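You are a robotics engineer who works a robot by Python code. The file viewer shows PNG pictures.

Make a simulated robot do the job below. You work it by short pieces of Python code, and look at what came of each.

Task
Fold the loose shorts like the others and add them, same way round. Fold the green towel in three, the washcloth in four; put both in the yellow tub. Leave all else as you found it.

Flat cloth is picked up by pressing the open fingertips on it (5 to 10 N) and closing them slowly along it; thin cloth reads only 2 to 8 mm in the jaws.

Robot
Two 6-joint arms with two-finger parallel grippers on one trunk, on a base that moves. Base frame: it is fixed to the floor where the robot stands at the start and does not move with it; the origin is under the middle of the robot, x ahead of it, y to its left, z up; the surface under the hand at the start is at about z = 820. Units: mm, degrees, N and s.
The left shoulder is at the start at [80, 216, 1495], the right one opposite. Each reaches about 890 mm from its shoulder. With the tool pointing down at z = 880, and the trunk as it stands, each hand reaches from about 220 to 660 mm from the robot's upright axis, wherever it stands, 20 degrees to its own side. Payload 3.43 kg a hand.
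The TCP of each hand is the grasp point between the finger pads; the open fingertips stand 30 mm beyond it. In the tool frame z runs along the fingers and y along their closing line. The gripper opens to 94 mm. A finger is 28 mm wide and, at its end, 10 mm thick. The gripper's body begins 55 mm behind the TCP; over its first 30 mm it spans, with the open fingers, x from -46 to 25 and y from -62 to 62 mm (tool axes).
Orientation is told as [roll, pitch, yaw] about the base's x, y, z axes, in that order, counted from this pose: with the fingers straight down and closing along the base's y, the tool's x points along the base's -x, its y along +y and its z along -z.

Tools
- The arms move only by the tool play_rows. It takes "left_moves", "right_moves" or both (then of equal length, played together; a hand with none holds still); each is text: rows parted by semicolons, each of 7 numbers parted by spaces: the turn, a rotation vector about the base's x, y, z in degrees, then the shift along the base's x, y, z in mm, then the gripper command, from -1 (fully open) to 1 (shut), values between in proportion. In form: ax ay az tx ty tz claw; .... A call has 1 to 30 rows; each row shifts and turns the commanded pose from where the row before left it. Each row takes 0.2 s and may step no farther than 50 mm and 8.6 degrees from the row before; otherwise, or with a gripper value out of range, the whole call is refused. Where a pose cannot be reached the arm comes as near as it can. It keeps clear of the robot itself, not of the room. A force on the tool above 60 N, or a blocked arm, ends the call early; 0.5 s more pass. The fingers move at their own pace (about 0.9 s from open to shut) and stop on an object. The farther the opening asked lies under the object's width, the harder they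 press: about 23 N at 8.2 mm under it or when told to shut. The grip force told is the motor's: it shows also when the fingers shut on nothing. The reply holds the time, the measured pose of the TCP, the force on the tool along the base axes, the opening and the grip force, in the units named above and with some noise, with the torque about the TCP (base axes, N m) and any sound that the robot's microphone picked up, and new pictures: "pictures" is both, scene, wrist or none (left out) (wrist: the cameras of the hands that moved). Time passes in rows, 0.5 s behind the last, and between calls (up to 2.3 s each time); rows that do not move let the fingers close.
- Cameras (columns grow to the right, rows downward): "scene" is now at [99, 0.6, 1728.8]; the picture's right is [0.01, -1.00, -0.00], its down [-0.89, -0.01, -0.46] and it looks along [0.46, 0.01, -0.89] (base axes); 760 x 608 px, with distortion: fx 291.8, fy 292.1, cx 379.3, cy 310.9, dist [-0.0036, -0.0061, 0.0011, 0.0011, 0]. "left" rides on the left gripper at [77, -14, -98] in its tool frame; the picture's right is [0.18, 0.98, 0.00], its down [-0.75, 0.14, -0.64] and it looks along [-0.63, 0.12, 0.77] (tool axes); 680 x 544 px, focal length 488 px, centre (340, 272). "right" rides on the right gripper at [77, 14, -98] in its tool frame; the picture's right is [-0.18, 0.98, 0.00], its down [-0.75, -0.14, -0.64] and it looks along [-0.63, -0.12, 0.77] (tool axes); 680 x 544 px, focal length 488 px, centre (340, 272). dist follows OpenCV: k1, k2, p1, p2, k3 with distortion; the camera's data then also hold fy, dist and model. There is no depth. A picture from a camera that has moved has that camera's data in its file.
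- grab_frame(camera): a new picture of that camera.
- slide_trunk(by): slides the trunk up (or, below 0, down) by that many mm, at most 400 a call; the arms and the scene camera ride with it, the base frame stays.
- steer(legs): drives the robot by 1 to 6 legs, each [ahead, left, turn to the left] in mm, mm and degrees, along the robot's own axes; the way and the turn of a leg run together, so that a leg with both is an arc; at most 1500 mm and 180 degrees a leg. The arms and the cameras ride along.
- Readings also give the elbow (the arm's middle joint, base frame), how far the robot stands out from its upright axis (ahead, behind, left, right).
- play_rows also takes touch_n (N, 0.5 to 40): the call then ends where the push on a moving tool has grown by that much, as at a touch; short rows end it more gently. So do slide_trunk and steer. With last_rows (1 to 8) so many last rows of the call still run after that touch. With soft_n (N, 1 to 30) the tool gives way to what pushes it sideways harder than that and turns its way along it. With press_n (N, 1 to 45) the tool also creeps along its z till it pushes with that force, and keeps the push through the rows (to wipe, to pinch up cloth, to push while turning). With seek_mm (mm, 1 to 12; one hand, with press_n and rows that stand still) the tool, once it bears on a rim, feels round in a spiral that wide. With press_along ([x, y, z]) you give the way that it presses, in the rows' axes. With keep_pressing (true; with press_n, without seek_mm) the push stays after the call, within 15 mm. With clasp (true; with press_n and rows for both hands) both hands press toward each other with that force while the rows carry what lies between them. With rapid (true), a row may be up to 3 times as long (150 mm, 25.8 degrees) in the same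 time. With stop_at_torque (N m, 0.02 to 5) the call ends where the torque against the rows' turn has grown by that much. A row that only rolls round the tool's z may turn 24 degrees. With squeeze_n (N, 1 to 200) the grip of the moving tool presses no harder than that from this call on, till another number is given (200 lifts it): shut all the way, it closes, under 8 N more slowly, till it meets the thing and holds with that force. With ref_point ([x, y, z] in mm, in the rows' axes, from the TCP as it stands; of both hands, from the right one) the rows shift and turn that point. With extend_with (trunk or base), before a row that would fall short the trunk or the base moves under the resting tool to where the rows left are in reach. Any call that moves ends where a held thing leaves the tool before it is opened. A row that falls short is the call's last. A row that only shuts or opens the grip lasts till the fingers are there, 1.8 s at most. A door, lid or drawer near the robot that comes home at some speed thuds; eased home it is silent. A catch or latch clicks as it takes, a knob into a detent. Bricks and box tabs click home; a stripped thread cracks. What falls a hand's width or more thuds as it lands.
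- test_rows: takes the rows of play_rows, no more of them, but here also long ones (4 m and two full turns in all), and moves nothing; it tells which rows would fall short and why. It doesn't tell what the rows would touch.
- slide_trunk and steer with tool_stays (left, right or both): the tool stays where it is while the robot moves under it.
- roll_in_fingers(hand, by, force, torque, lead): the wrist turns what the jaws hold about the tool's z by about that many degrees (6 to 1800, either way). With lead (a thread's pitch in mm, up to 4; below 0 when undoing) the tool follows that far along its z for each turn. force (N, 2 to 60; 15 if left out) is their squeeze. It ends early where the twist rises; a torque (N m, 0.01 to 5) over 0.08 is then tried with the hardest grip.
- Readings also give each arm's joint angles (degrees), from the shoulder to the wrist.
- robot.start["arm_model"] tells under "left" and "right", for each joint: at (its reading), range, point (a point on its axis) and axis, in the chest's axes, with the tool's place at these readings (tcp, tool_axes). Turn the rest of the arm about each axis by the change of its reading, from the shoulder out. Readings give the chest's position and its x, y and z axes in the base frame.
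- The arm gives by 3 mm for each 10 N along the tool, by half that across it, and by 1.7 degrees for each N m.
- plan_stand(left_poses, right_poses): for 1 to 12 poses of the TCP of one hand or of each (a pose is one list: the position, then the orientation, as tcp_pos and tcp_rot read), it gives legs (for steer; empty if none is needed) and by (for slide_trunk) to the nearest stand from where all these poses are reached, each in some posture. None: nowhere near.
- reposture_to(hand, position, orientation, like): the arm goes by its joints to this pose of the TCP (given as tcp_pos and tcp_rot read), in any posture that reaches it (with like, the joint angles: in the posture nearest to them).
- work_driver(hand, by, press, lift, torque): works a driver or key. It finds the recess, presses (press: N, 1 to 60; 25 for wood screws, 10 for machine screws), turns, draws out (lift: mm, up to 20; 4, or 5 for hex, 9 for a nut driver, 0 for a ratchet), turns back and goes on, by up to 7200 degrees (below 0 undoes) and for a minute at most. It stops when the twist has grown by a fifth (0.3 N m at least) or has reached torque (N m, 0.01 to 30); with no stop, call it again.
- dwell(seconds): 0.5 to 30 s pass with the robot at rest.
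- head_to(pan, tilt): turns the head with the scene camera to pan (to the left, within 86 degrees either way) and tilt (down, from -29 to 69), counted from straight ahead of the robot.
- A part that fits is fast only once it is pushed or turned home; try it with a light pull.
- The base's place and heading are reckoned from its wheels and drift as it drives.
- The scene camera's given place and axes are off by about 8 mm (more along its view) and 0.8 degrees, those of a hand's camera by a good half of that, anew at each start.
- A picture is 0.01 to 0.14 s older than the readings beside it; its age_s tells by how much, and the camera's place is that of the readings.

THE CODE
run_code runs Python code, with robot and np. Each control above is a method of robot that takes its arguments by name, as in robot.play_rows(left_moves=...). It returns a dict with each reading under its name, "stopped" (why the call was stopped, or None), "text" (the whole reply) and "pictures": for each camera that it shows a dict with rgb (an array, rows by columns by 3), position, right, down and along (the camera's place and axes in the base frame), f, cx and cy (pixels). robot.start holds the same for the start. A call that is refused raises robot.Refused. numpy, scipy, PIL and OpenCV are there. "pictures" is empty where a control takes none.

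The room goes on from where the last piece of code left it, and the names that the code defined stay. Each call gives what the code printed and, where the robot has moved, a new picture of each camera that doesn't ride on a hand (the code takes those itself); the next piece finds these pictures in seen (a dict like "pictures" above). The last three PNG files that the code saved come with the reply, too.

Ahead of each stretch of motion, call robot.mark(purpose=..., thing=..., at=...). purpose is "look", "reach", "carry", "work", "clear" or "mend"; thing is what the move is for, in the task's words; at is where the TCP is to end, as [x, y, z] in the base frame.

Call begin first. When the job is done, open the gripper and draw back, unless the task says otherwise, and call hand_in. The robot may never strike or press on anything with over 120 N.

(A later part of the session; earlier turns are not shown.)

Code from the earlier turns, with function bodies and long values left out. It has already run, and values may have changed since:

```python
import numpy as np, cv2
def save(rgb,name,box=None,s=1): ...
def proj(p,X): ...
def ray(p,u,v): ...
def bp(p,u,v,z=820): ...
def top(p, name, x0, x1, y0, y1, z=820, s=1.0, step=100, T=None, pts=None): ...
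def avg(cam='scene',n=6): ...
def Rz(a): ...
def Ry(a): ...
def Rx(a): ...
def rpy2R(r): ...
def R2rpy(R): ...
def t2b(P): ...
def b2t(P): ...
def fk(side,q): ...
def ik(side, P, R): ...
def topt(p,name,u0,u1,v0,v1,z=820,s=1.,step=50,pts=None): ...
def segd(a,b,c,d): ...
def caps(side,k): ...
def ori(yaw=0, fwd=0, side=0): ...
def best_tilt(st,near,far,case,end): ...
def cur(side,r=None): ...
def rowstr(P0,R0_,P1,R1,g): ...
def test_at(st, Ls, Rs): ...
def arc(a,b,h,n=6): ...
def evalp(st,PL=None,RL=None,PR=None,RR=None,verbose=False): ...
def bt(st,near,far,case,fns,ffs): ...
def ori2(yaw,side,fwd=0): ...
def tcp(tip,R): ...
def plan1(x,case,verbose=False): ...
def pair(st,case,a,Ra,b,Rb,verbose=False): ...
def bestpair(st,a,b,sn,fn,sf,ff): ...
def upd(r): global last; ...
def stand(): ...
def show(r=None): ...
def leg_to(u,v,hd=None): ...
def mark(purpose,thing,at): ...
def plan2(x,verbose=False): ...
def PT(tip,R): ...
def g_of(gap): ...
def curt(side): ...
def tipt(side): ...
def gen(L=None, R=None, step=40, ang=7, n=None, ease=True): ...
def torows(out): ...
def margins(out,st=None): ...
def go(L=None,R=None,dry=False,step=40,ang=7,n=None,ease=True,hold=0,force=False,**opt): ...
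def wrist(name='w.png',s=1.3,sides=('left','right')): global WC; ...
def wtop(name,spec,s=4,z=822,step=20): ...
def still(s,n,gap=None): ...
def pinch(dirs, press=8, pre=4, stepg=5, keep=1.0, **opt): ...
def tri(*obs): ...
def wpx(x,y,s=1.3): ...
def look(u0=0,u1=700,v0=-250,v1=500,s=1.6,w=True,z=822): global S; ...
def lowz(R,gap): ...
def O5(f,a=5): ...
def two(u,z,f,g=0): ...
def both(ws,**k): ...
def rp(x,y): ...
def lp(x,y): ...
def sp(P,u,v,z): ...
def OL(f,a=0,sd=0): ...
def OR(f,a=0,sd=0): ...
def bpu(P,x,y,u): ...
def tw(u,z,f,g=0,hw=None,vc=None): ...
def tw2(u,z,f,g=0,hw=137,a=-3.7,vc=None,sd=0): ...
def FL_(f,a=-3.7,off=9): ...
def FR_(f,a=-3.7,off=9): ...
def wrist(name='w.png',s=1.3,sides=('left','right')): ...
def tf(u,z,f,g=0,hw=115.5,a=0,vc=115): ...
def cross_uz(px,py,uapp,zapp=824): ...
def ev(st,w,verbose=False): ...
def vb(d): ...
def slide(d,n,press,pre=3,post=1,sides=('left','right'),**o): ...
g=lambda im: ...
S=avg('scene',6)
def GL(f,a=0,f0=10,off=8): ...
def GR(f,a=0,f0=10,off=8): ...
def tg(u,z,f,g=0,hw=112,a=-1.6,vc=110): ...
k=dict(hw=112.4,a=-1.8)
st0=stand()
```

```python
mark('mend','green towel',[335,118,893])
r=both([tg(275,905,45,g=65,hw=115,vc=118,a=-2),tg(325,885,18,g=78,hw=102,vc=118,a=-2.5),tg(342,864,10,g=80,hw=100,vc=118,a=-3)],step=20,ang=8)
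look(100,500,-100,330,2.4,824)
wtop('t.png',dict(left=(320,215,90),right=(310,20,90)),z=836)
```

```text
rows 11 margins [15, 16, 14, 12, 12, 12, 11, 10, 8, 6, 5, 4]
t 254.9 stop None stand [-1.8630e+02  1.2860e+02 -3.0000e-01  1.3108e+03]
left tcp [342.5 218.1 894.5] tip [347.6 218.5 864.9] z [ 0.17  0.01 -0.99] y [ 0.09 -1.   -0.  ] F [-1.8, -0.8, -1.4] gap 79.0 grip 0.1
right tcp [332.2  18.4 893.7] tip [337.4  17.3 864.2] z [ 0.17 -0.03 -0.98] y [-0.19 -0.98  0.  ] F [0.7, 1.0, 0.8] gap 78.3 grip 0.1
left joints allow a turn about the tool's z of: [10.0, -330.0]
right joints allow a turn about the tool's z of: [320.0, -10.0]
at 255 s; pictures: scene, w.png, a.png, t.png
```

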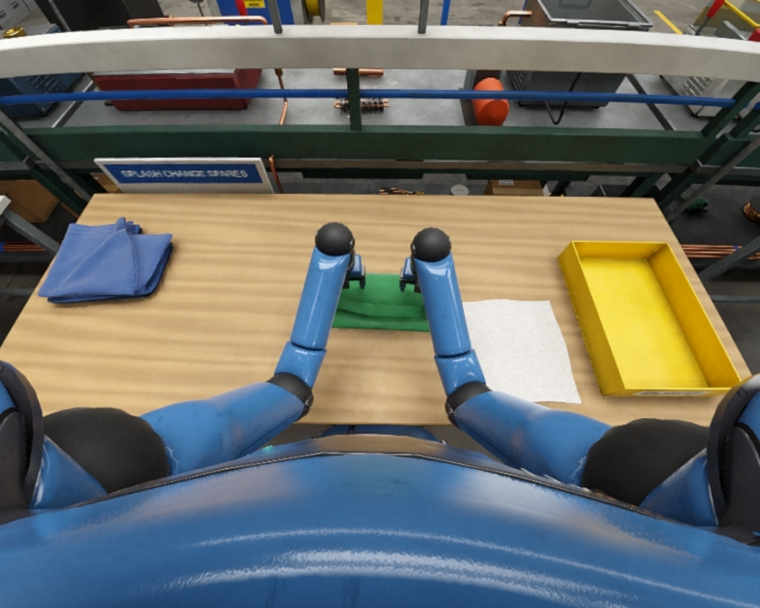

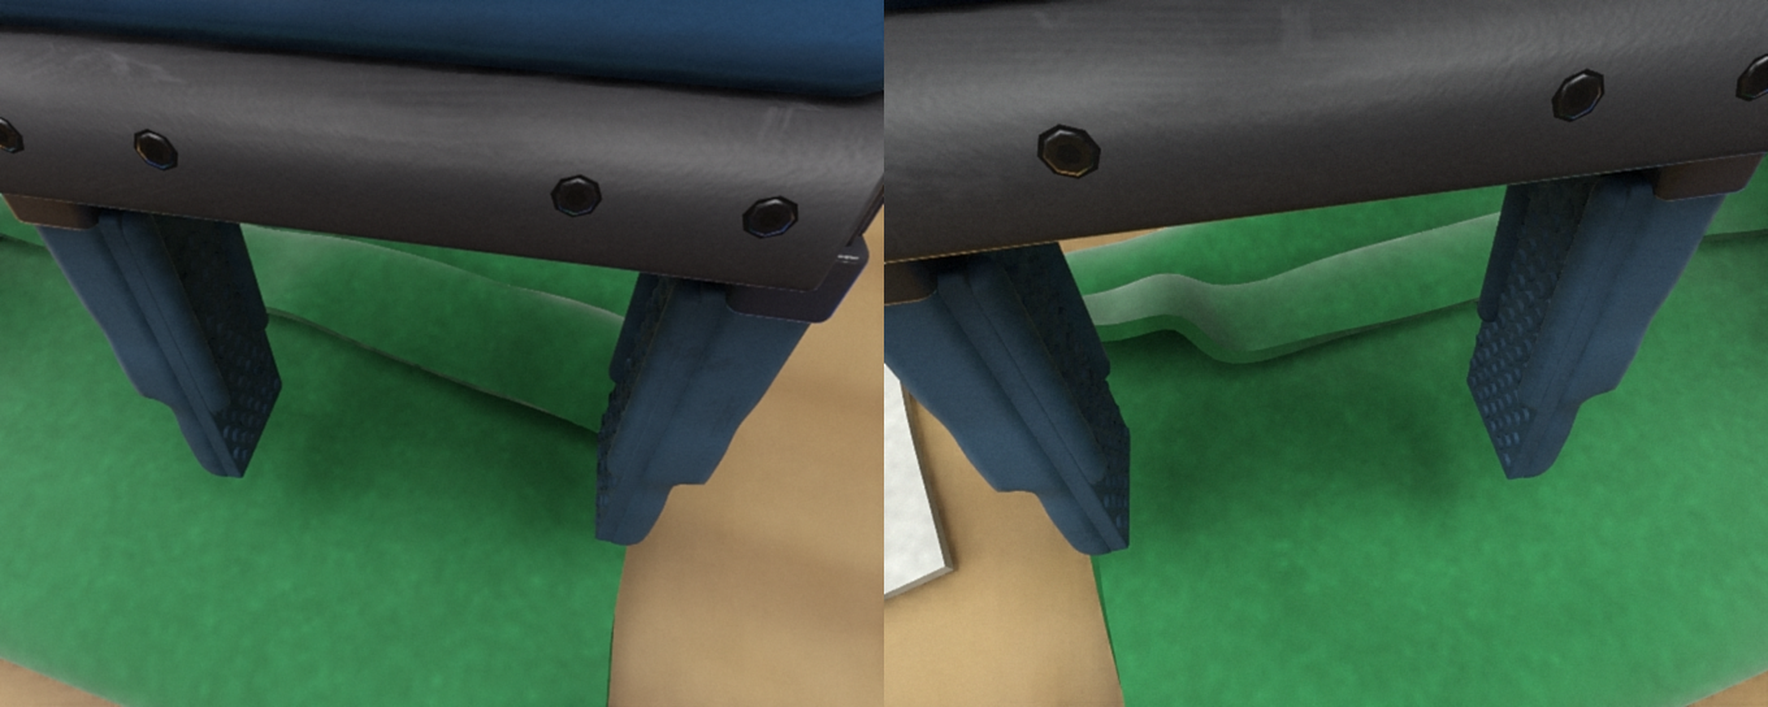

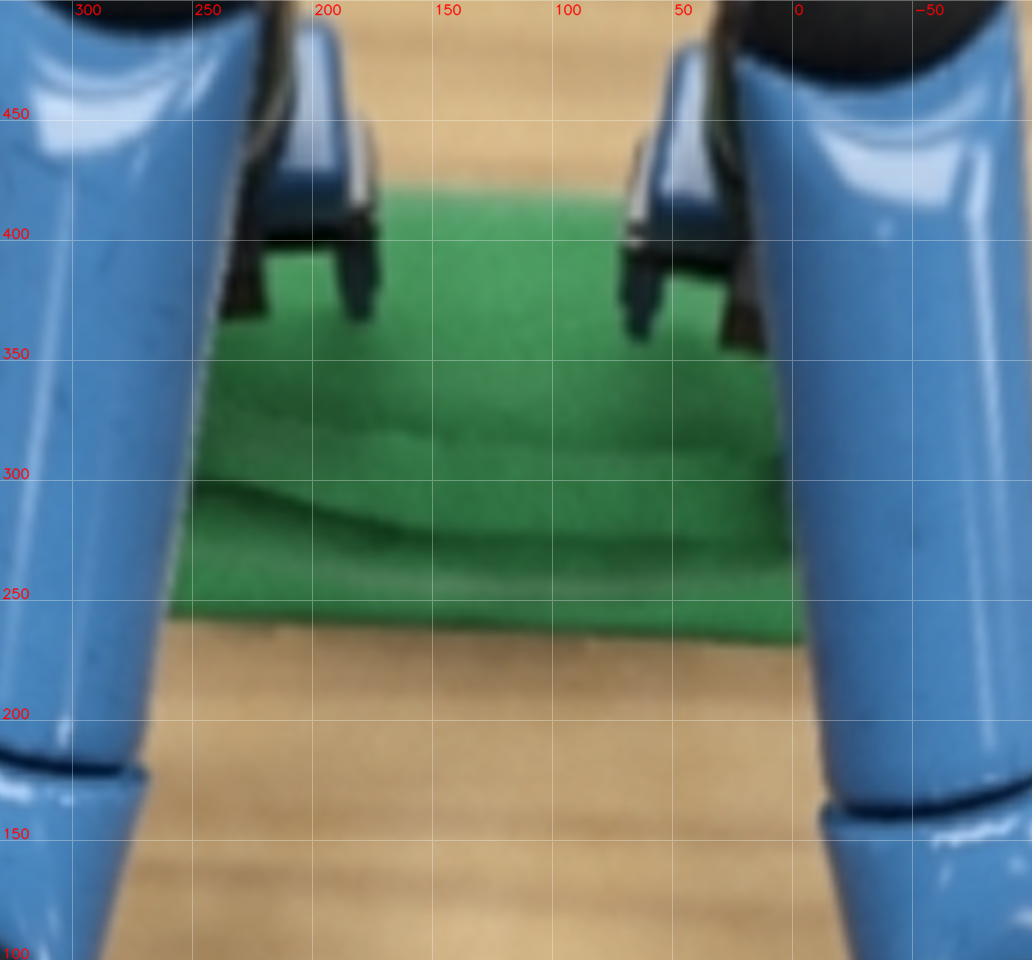

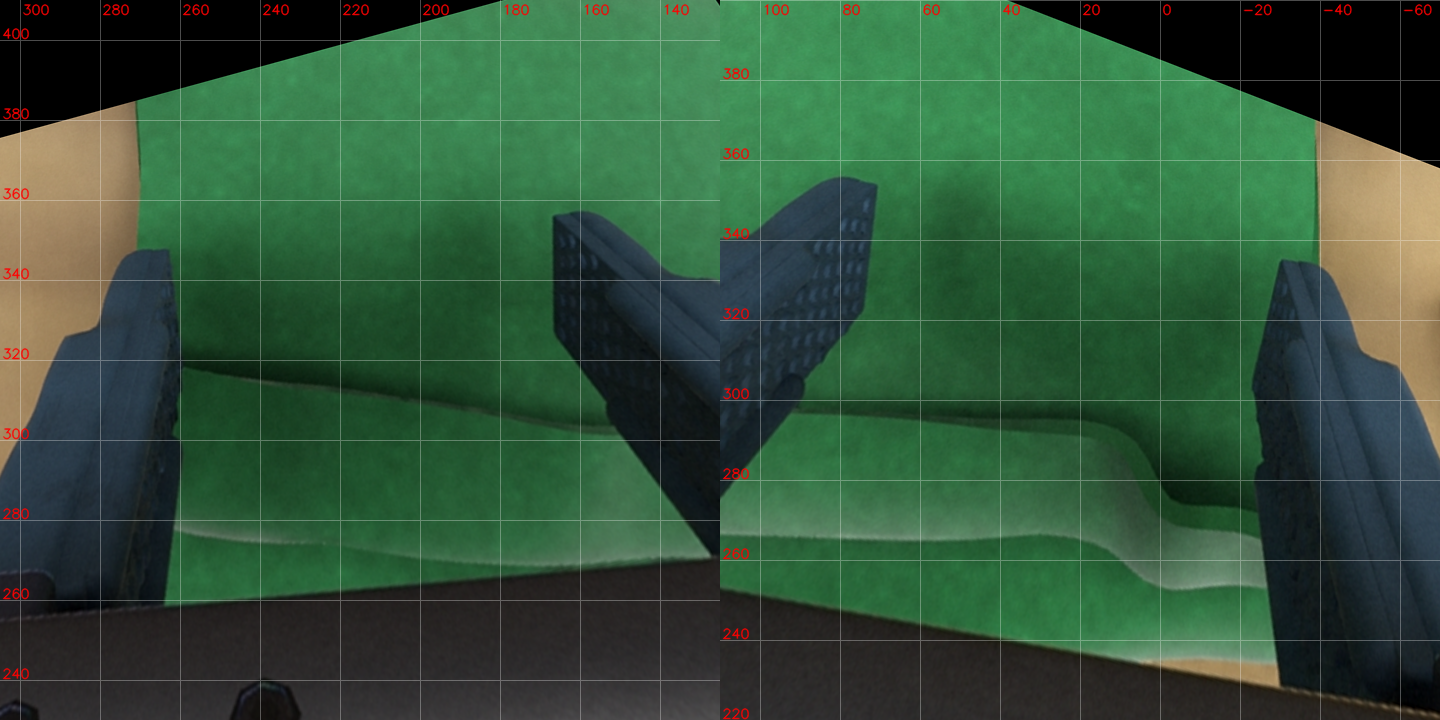

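```python
mark('mend','green towel',[281,119,872])
k2=dict(g=80,hw=100,a=-3)
r=both([tg(345,845,10,vc=118,**k2),tg(340,837,10,vc=118,**k2),tg(314,836.5,10,vc=118.5,**k2),tg(300,838.5,10,vc=119,**k2),tg(286,842,10,vc=119,**k2)],step=8)
look(100,500,-100,330,2.4,824)
```

```text
rows 13 margins [4, 5, 6, 7, 7, 7, 7, 7, 7, 7, 6, 6, 6, 5]
t 257.9 stop None stand [-1.8630e+02  1.2860e+02 -3.0000e-01  1.3108e+03]
left tcp [286.  218.4 871. ] tip [291.2 218.8 841.5] z [ 0.17  0.02 -0.98] y [ 0.09 -1.    0.  ] F [1.0, -0.3, -1.9] gap 79.0 grip 0.0
right tcp [276.   20.6 871.3] tip [281.   19.7 841.7] z [ 0.17 -0.03 -0.99] y [-0.19 -0.98 -0.  ] F [1.1, 0.6, 1.2] gap 78.3 grip 0.1
left joints allow a turn about the tool's z of: [10.0, -320.0]
right joints allow a turn about the tool's z of: [320.0, -20.0]
at 258 s; pictures: scene, w.png, a.png
```

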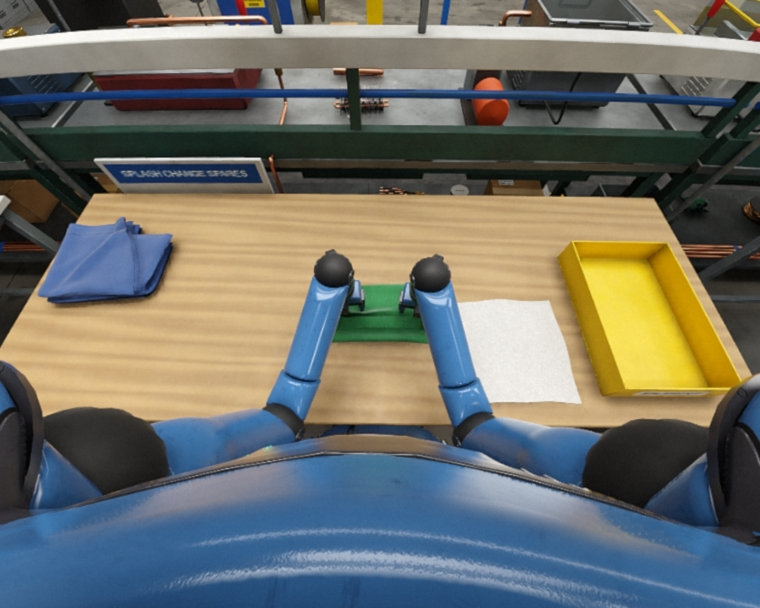

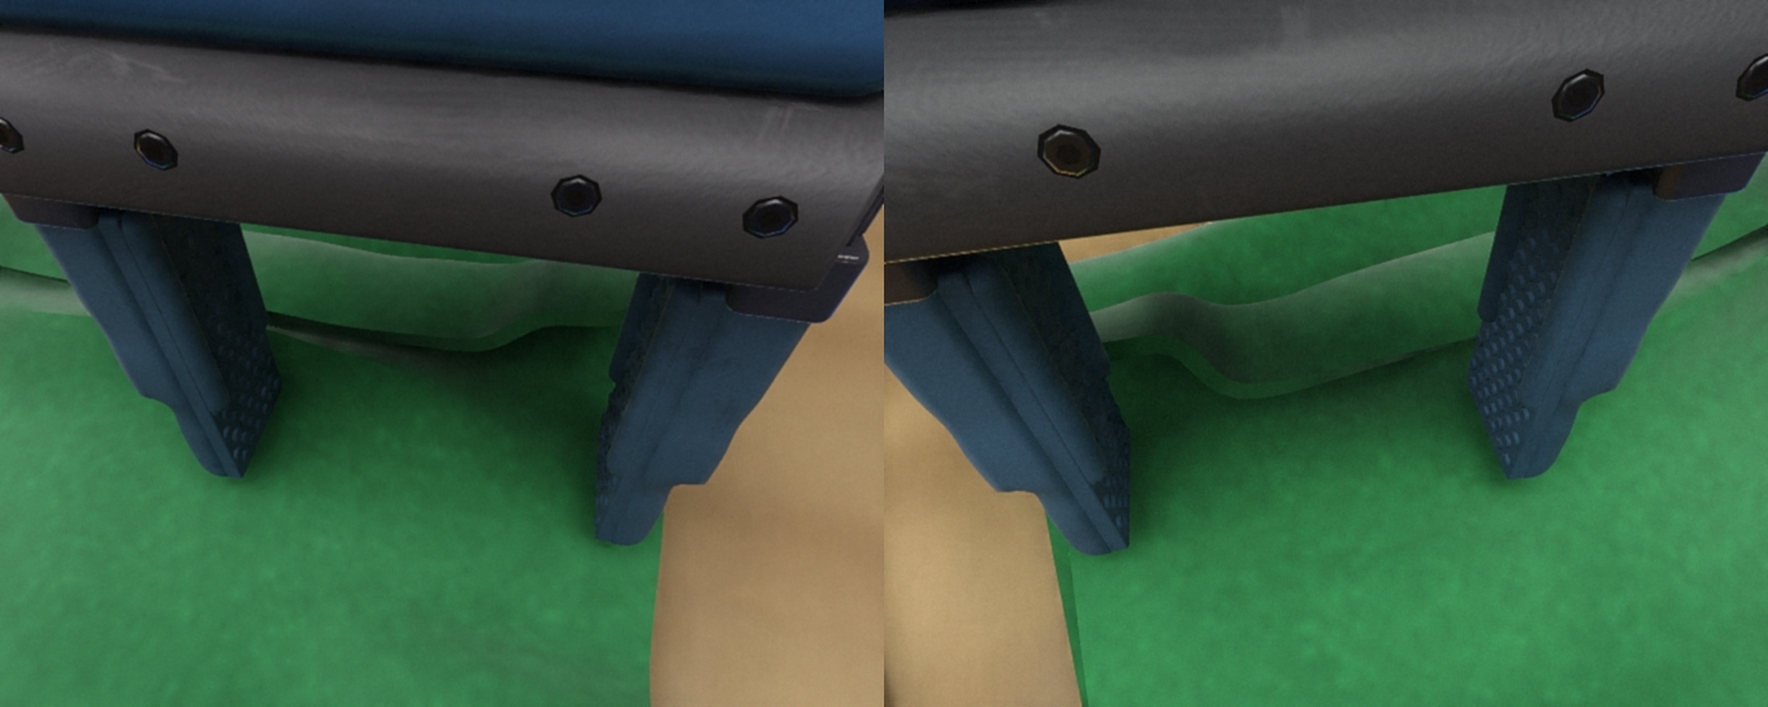

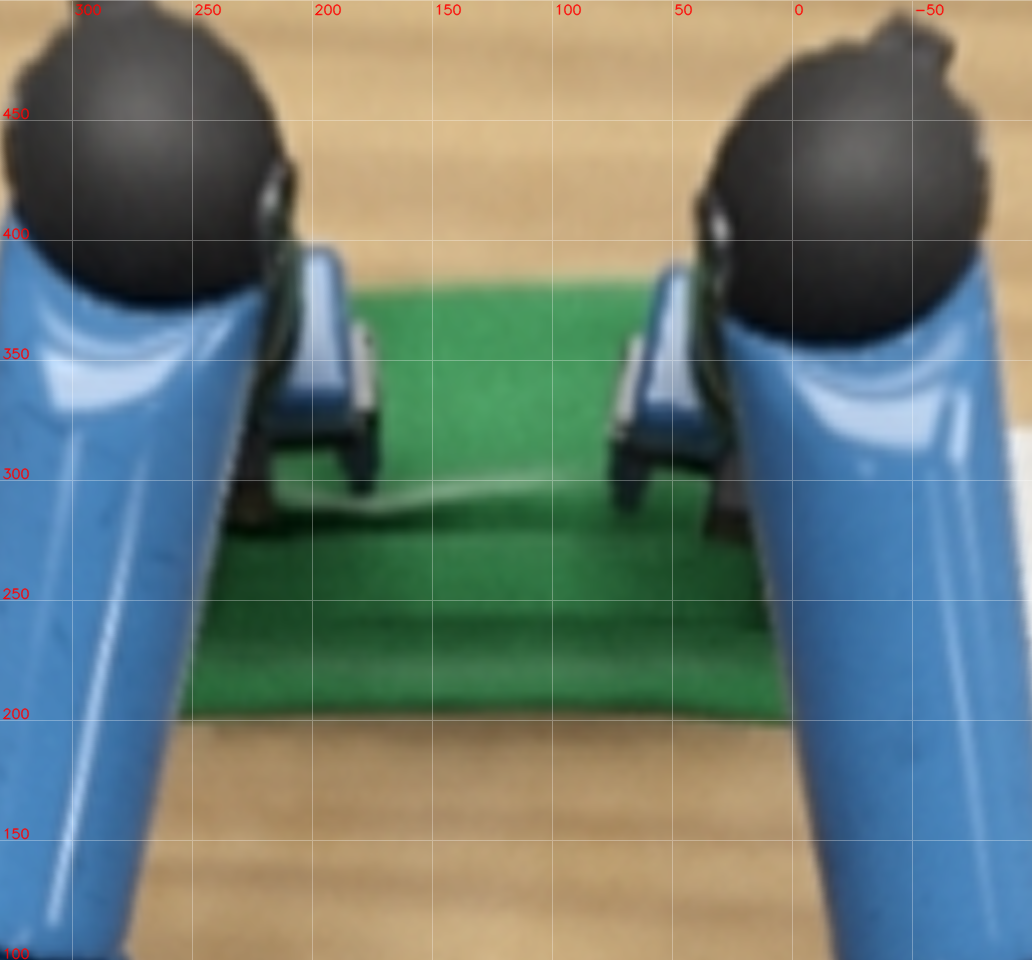

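```python
wtop('t.png',dict(left=(285,215,90),right=(275,20,90)),z=842)
L=np.rot90(avg('left',4)['rgb'],2); Rr=np.rot90(avg('right',4)['rgb'],2)
save(np.vstack([cv2.resize(g(L[150:370,0:560]),None,fx=3,fy=3,interpolation=cv2.INTER_CUBIC),cv2.resize(g(Rr[130:350,120:680]),None,fx=3,fy=3,interpolation=cv2.INTER_CUBIC)]),'z.png')
st0=stand()
for zs in (1310,1350,1390,1430,1470):
    st=[st0[0],st0[1],st0[2],zs]
    print(zs,[round(ev(st,w)) for w in (tw2(270,846,0,hw=140,vc=118),tw2(270,846,-10,hw=140,vc=118),tw2(270,846,-20,hw=140,vc=118),tw2(270,846,-30,hw=140,vc=118),tw2(270,846,-40,hw=140,vc=118),tw2(200,850,60,hw=140,vc=118))])
```

```text
1310 [-5, -12, -18, -22, -24, 19]
1350 [2, -5, -11, -15, -17, 22]
1390 [9, 2, -4, -8, -9, 22]
1430 [16, 9, 3, 0, 1, 22]
1470 [23, 16, 11, 9, -10, 22]
at 258 s; pictures: t.png, z.png
```

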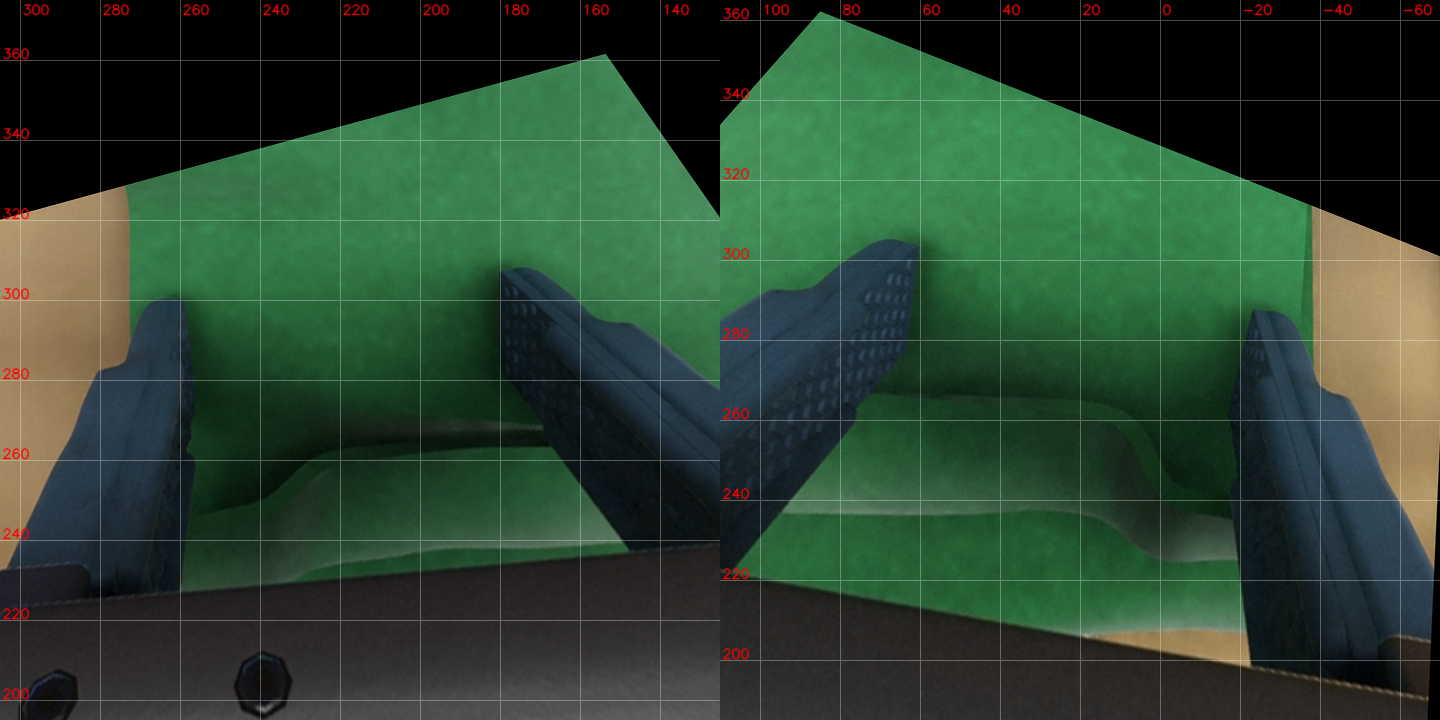

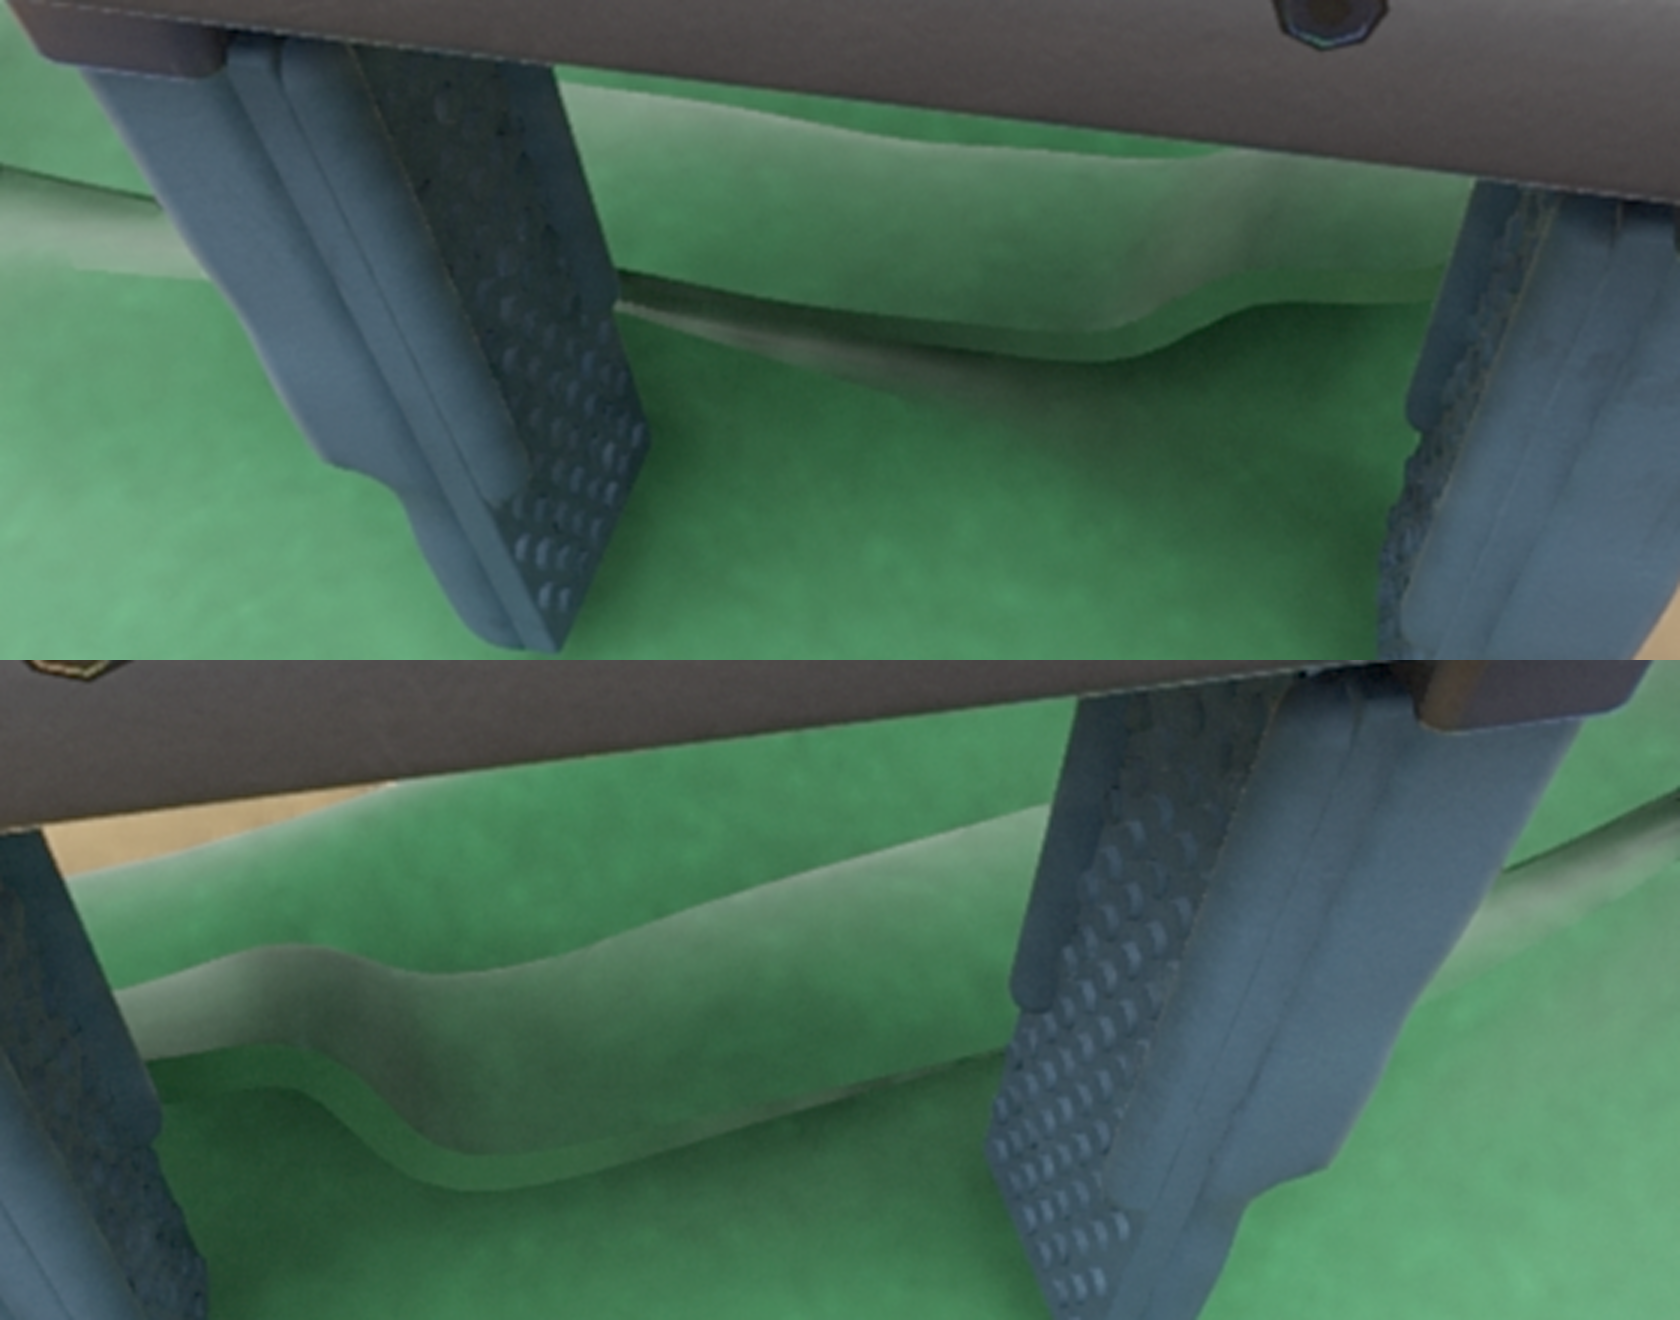

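```python
mark('mend','green towel',[205,119,889])
r=both([tg(287,850,10,vc=119,g=72,hw=103,a=-2.5),tg(285,855,11,vc=119,g=36,hw=120,a=-2),tg(262,859,13,vc=119,g=28,hw=123,a=-1.5),tg(235,861,16,vc=119,g=28,hw=122,a=-1.2),tg(214,860,18,vc=119,g=28,hw=121,a=-1)],step=9)
look(100,500,-100,330,2.4,824)
```

```text
rows 14 margins [5, 4, 4, 4, 4, 4, 4, 5, 5, 6, 7, 7, 8, 9, 9]
t 261.5 stop None stand [-1.8630e+02  1.2860e+02 -3.0000e-01  1.3108e+03]
left tcp [206.9 239.8 888.3] tip [216.2 240.4 859.8] z [ 0.31  0.02 -0.95] y [ 0.12 -0.99  0.02] F [0.9, -2.3, 0.3] gap 28.3 grip 0.0
right tcp [202.7  -1.3 889.5] tip [211.9  -2.2 861. ] z [ 0.31 -0.03 -0.95] y [-0.16 -0.99 -0.02] F [-0.7, 0.2, 1.0] gap 27.7 grip 0.1
left joints allow a turn about the tool's z of: [20.0, -320.0]
right joints allow a turn about the tool's z of: [320.0, -10.0]
at 261 s; pictures: scene, w.png, a.png
```

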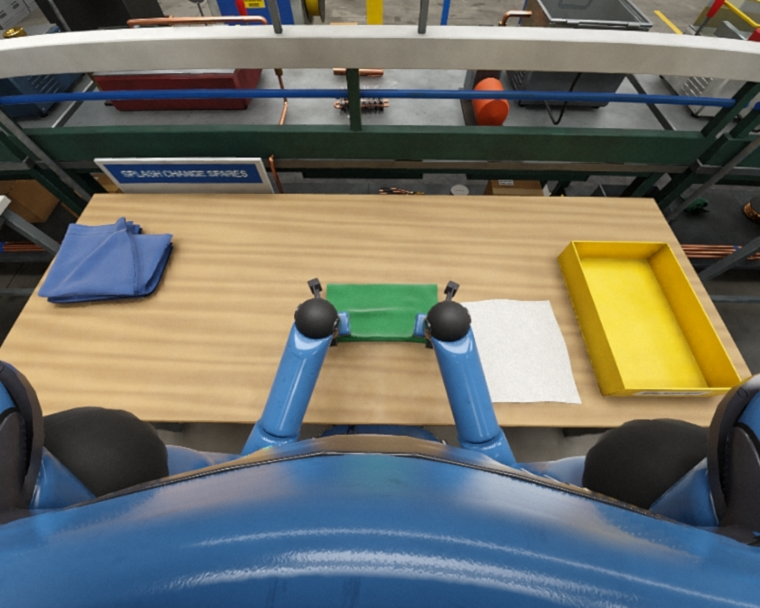

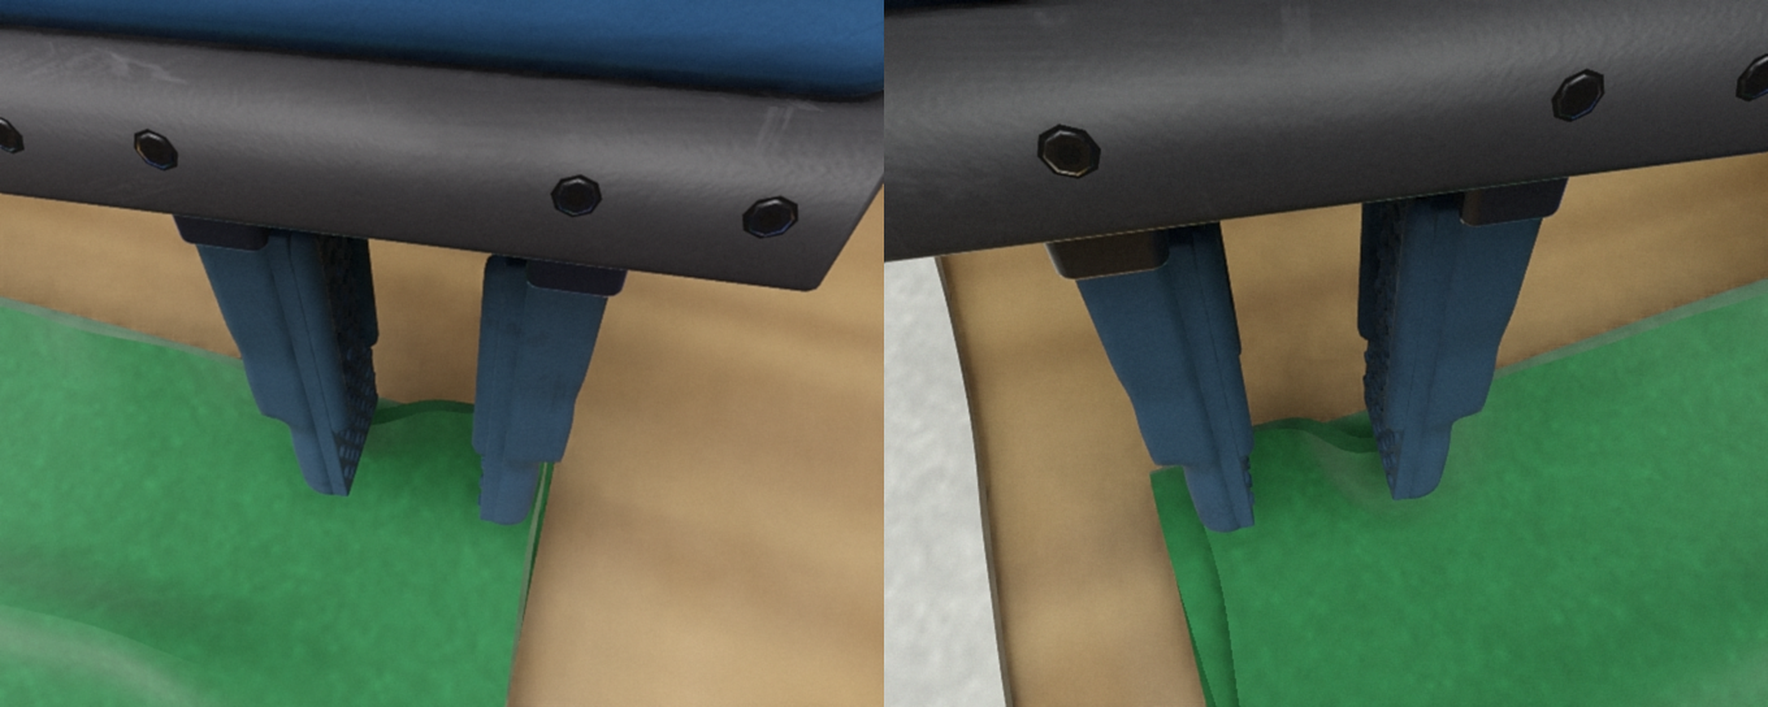

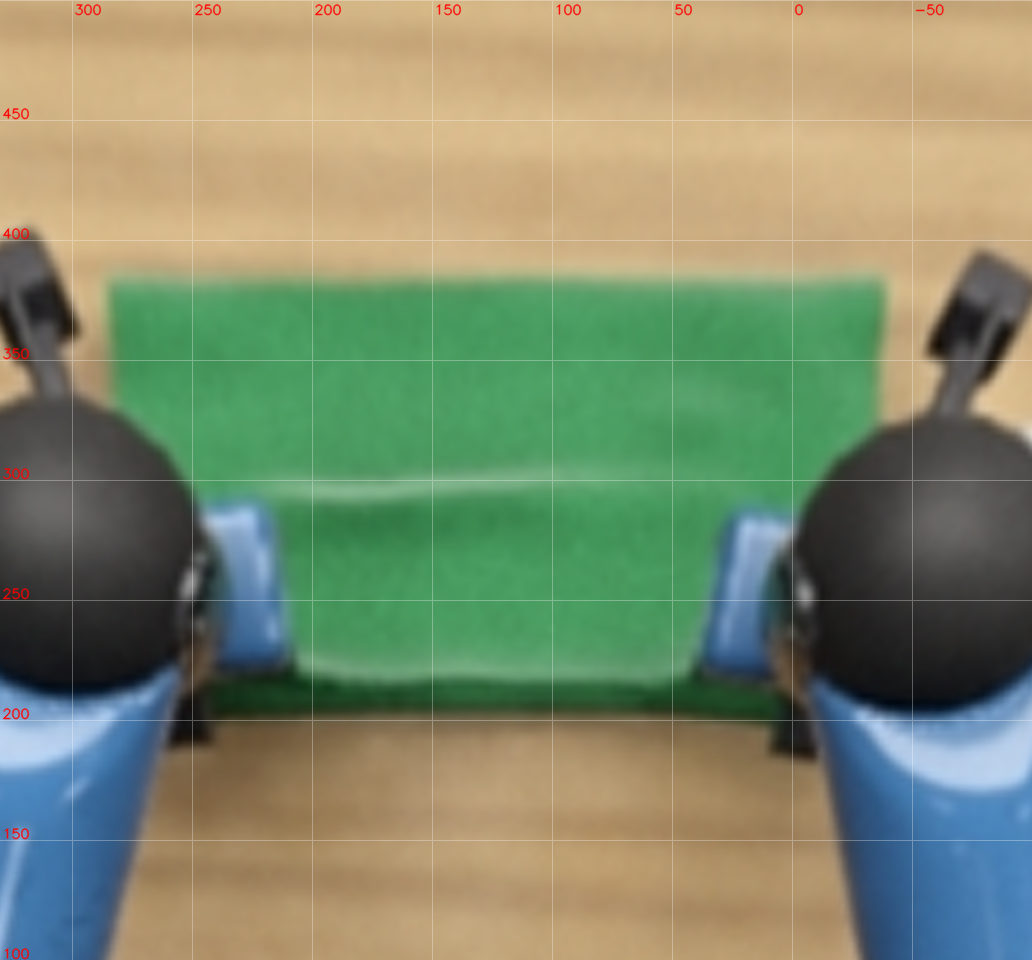

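```python
S=avg('scene',6); topt(S,'a.png',0,380,-450,-20,s=2.6,z=824)
for u0 in (-186,-230,-280):
  for zs in (1340,1390,1440,1480):
    st=[u0,-222,0,zs]
    print(u0,zs,[round(ev(st,w)) for w in (tw2(187,900,0,hw=112,a=0,vc=-222),tw2(187,825,0,hw=112,a=0,vc=-222),tw2(320,985,20,hw=112,a=0,vc=-222),tw2(290,965,45,hw=112,a=0,vc=-222),tw2(160,845,60,hw=112,a=0,vc=-222),tw2(120,870,60,hw=112,a=0,vc=-222))],
       round(evalp(st,np.array([228,-222,858]),GL(0,20,f0=0,off=0))),round(evalp(st,np.array([228,-222,858]),ori(0))))
```

```text
-186 1340 [-11, 3, -3, 11, 5, -11] 5 5
-186 1390 [-2, 12, 6, 18, 5, -11] 13 13
-186 1440 [8, 21, 15, 22, 5, -11] 20 20
-186 1480 [15, 22, 22, 22, 5, -11] 20 20
-230 1340 [-10, 4, 0, 18, 19, 6] 6 6
-230 1390 [-1, 13, 8, 22, 19, 6] 15 15
-230 1440 [8, 22, 17, 22, 19, 6] 21 21
-230 1480 [15, 22, 22, 22, 19, 6] 21 21
-280 1340 [-8, 5, 4, 22, 22, 20] 10 10
-280 1390 [1, 14, 12, 22, 22, 20] 18 18
-280 1440 [10, 22, 20, 22, 22, 21] 22 22
-280 1480 [17, 22, 22, 22, 22, 20] 22 22
at 261 s; pictures: a.png
```

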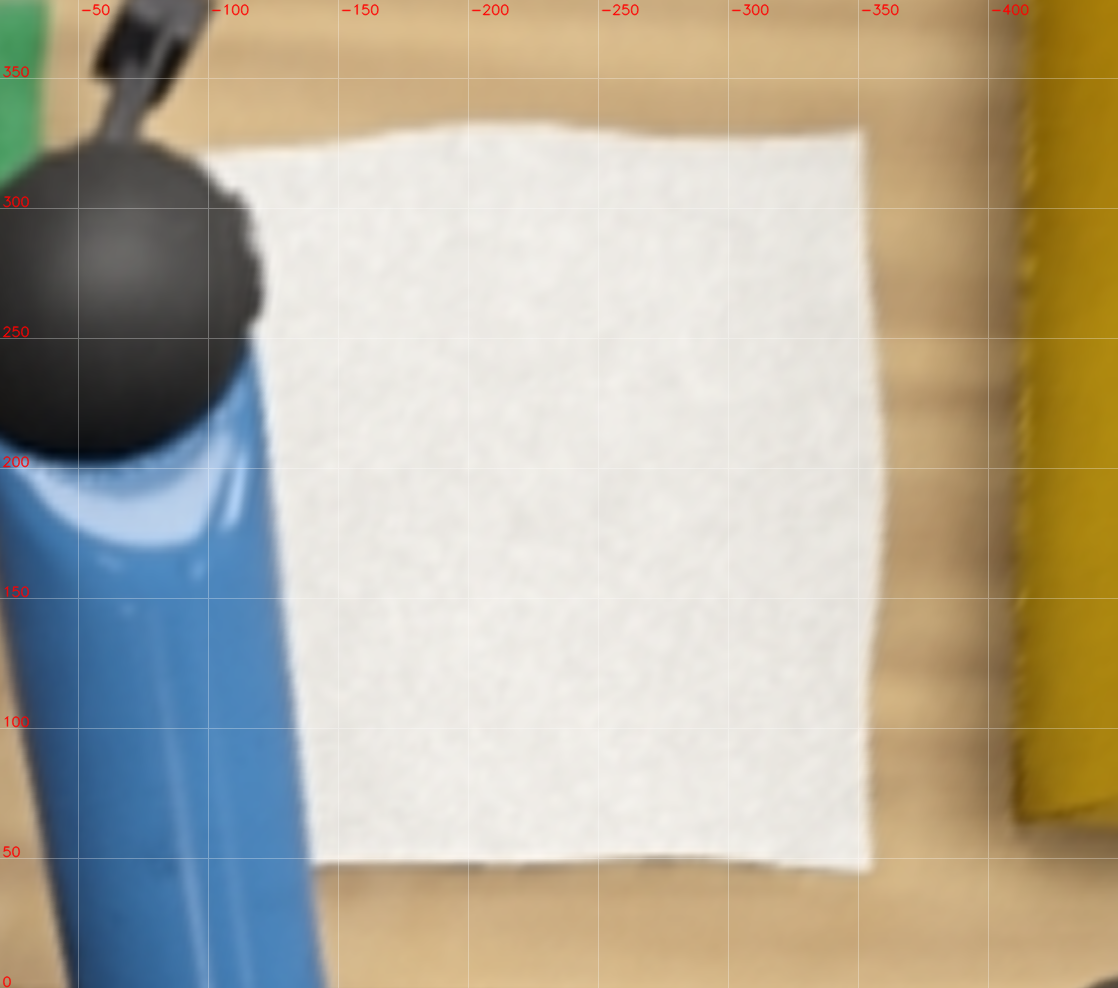

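```python
mark('reach','washcloth',[165,-215,1018])
r=upd(robot.slide_trunk(by=130)); 
r=upd(robot.steer(legs=[leg_to(-230,-215,0)])); show()
look(0,420,-450,330,1.8,w=True,z=824)
```

```text
t 266.4 stop None stand [-2.3060e+02 -2.2800e+02 -1.0000e-01  1.4397e+03]
left tcp [ 160.  -109.1 1018.3] tip [ 169.3 -108.5  989.8] z [ 0.31  0.02 -0.95] y [ 0.12 -0.99  0.02] F [-1.7, -2.0, 0.3] gap 28.3 grip 0.0
right tcp [ 156.5 -350.1 1019.3] tip [ 165.6 -351.   990.7] z [ 0.3  -0.03 -0.95] y [-0.16 -0.99 -0.02] F [-0.8, 1.1, 1.0] gap 27.7 grip 0.1
at 266 s; pictures: scene, w.png, a.png
```

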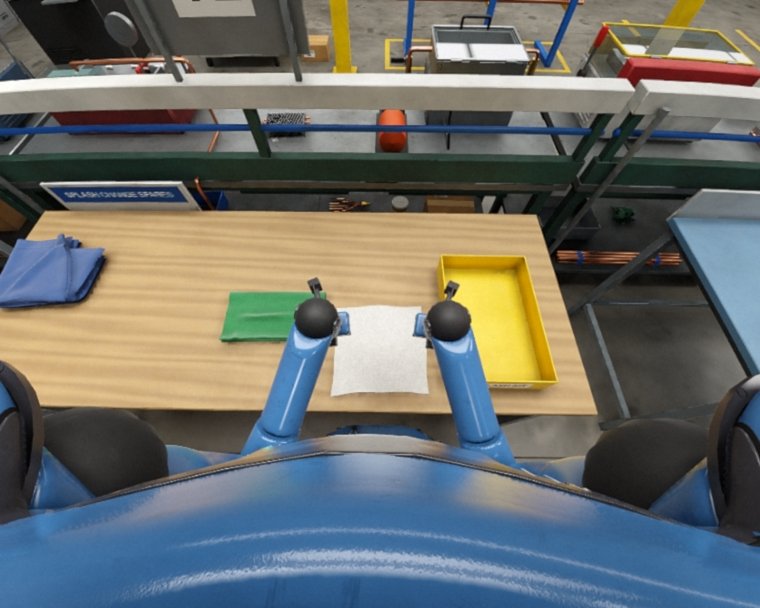

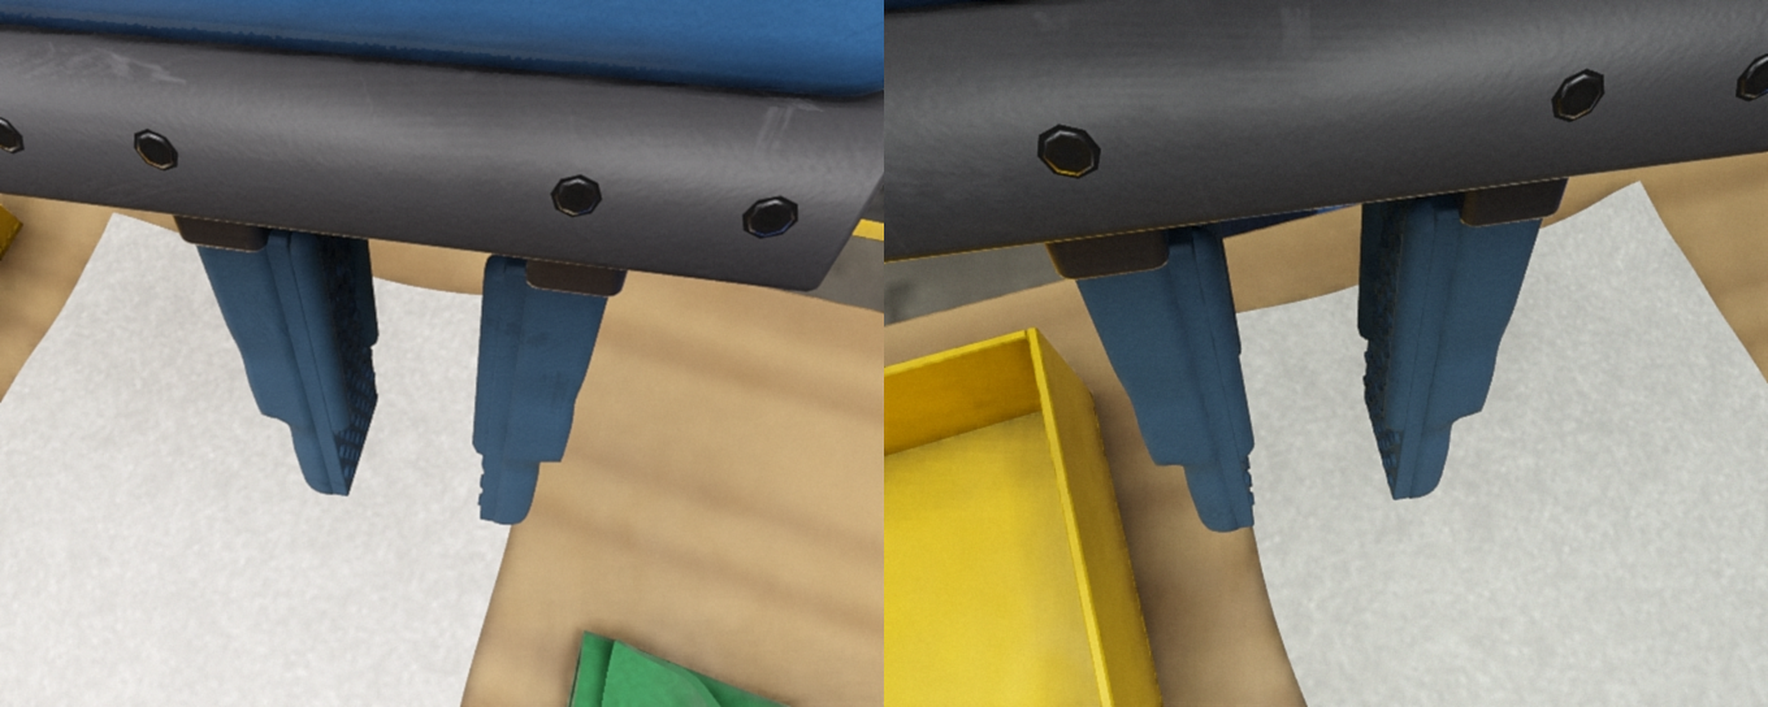

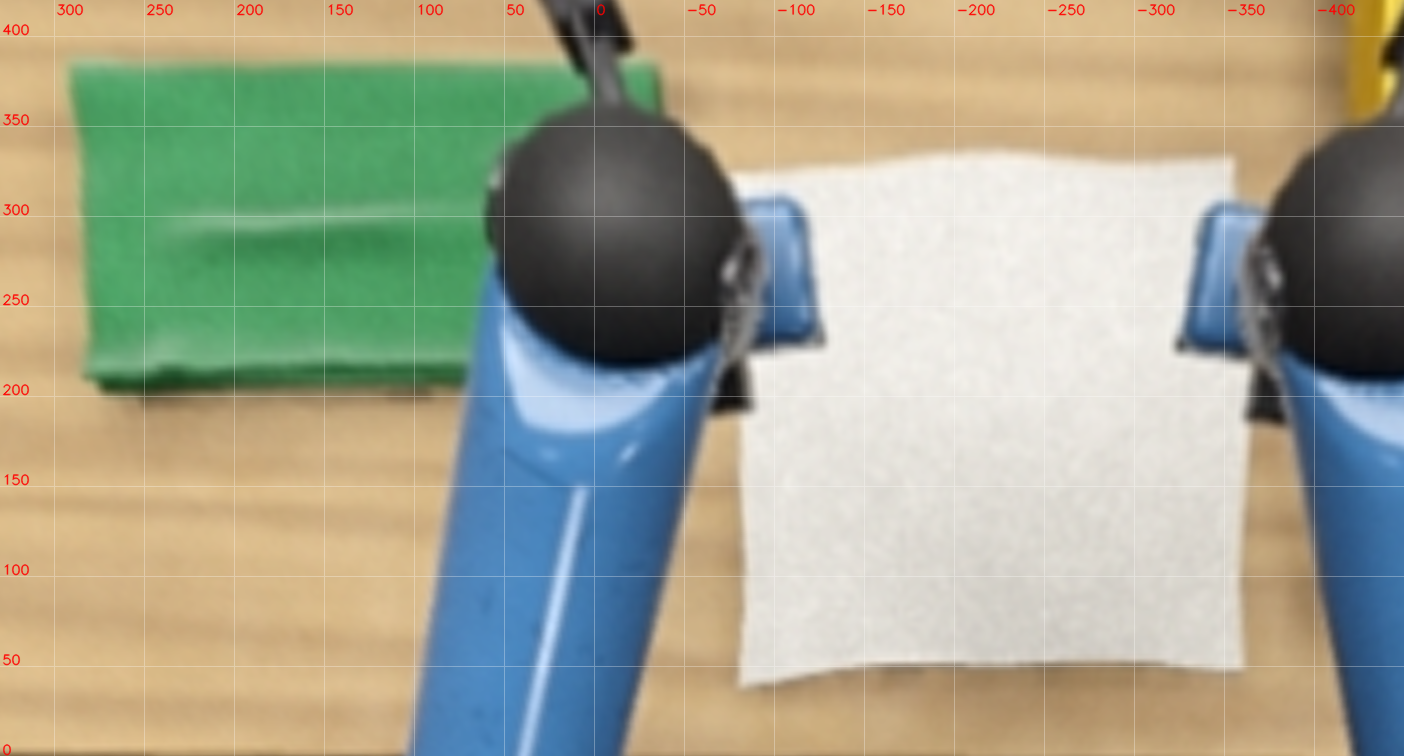

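```python
mark('reach','washcloth',[183,-218,925])
r=both([tw2(183,895,2,g=50,hw=104,a=1.7,vc=-218)],step=20,ang=8.3)
look(0,420,-450,0,2,w=True,z=824)
save(np.hstack([topt(WC[c],None,0,370,-400,-40,z=824,s=2.4,step=20) for c in ('left','right')]),'t.png')
```

```text
rows 13 margins [9, 9, 9, 8, 8, 8, 8, 8, 8, 9, 9, 10, 10, 11]
t 269.6 stop None stand [-2.3030e+02 -2.2130e+02 -3.0000e-01  1.4397e+03]
left tcp [ 178.7 -115.9  925.3] tip [ 179.6 -115.7  895.3] z [ 0.03  0.01 -1.  ] y [1.   0.03 0.03] F [-0.5, -0.5, 0.8] gap 50.4 grip 0.0
right tcp [ 185.  -323.9  925.1] tip [ 186.1 -323.9  895.1] z [ 0.04  0.   -1.  ] y [-1.   -0.03 -0.04] F [-0.5, 0.5, 0.3] gap 50.6 grip 0.0
left joints allow a turn about the tool's z of: [100.0, -240.0]
right joints allow a turn about the tool's z of: [240.0, -100.0]
at 270 s; pictures: scene, w.png, a.png, t.png
```

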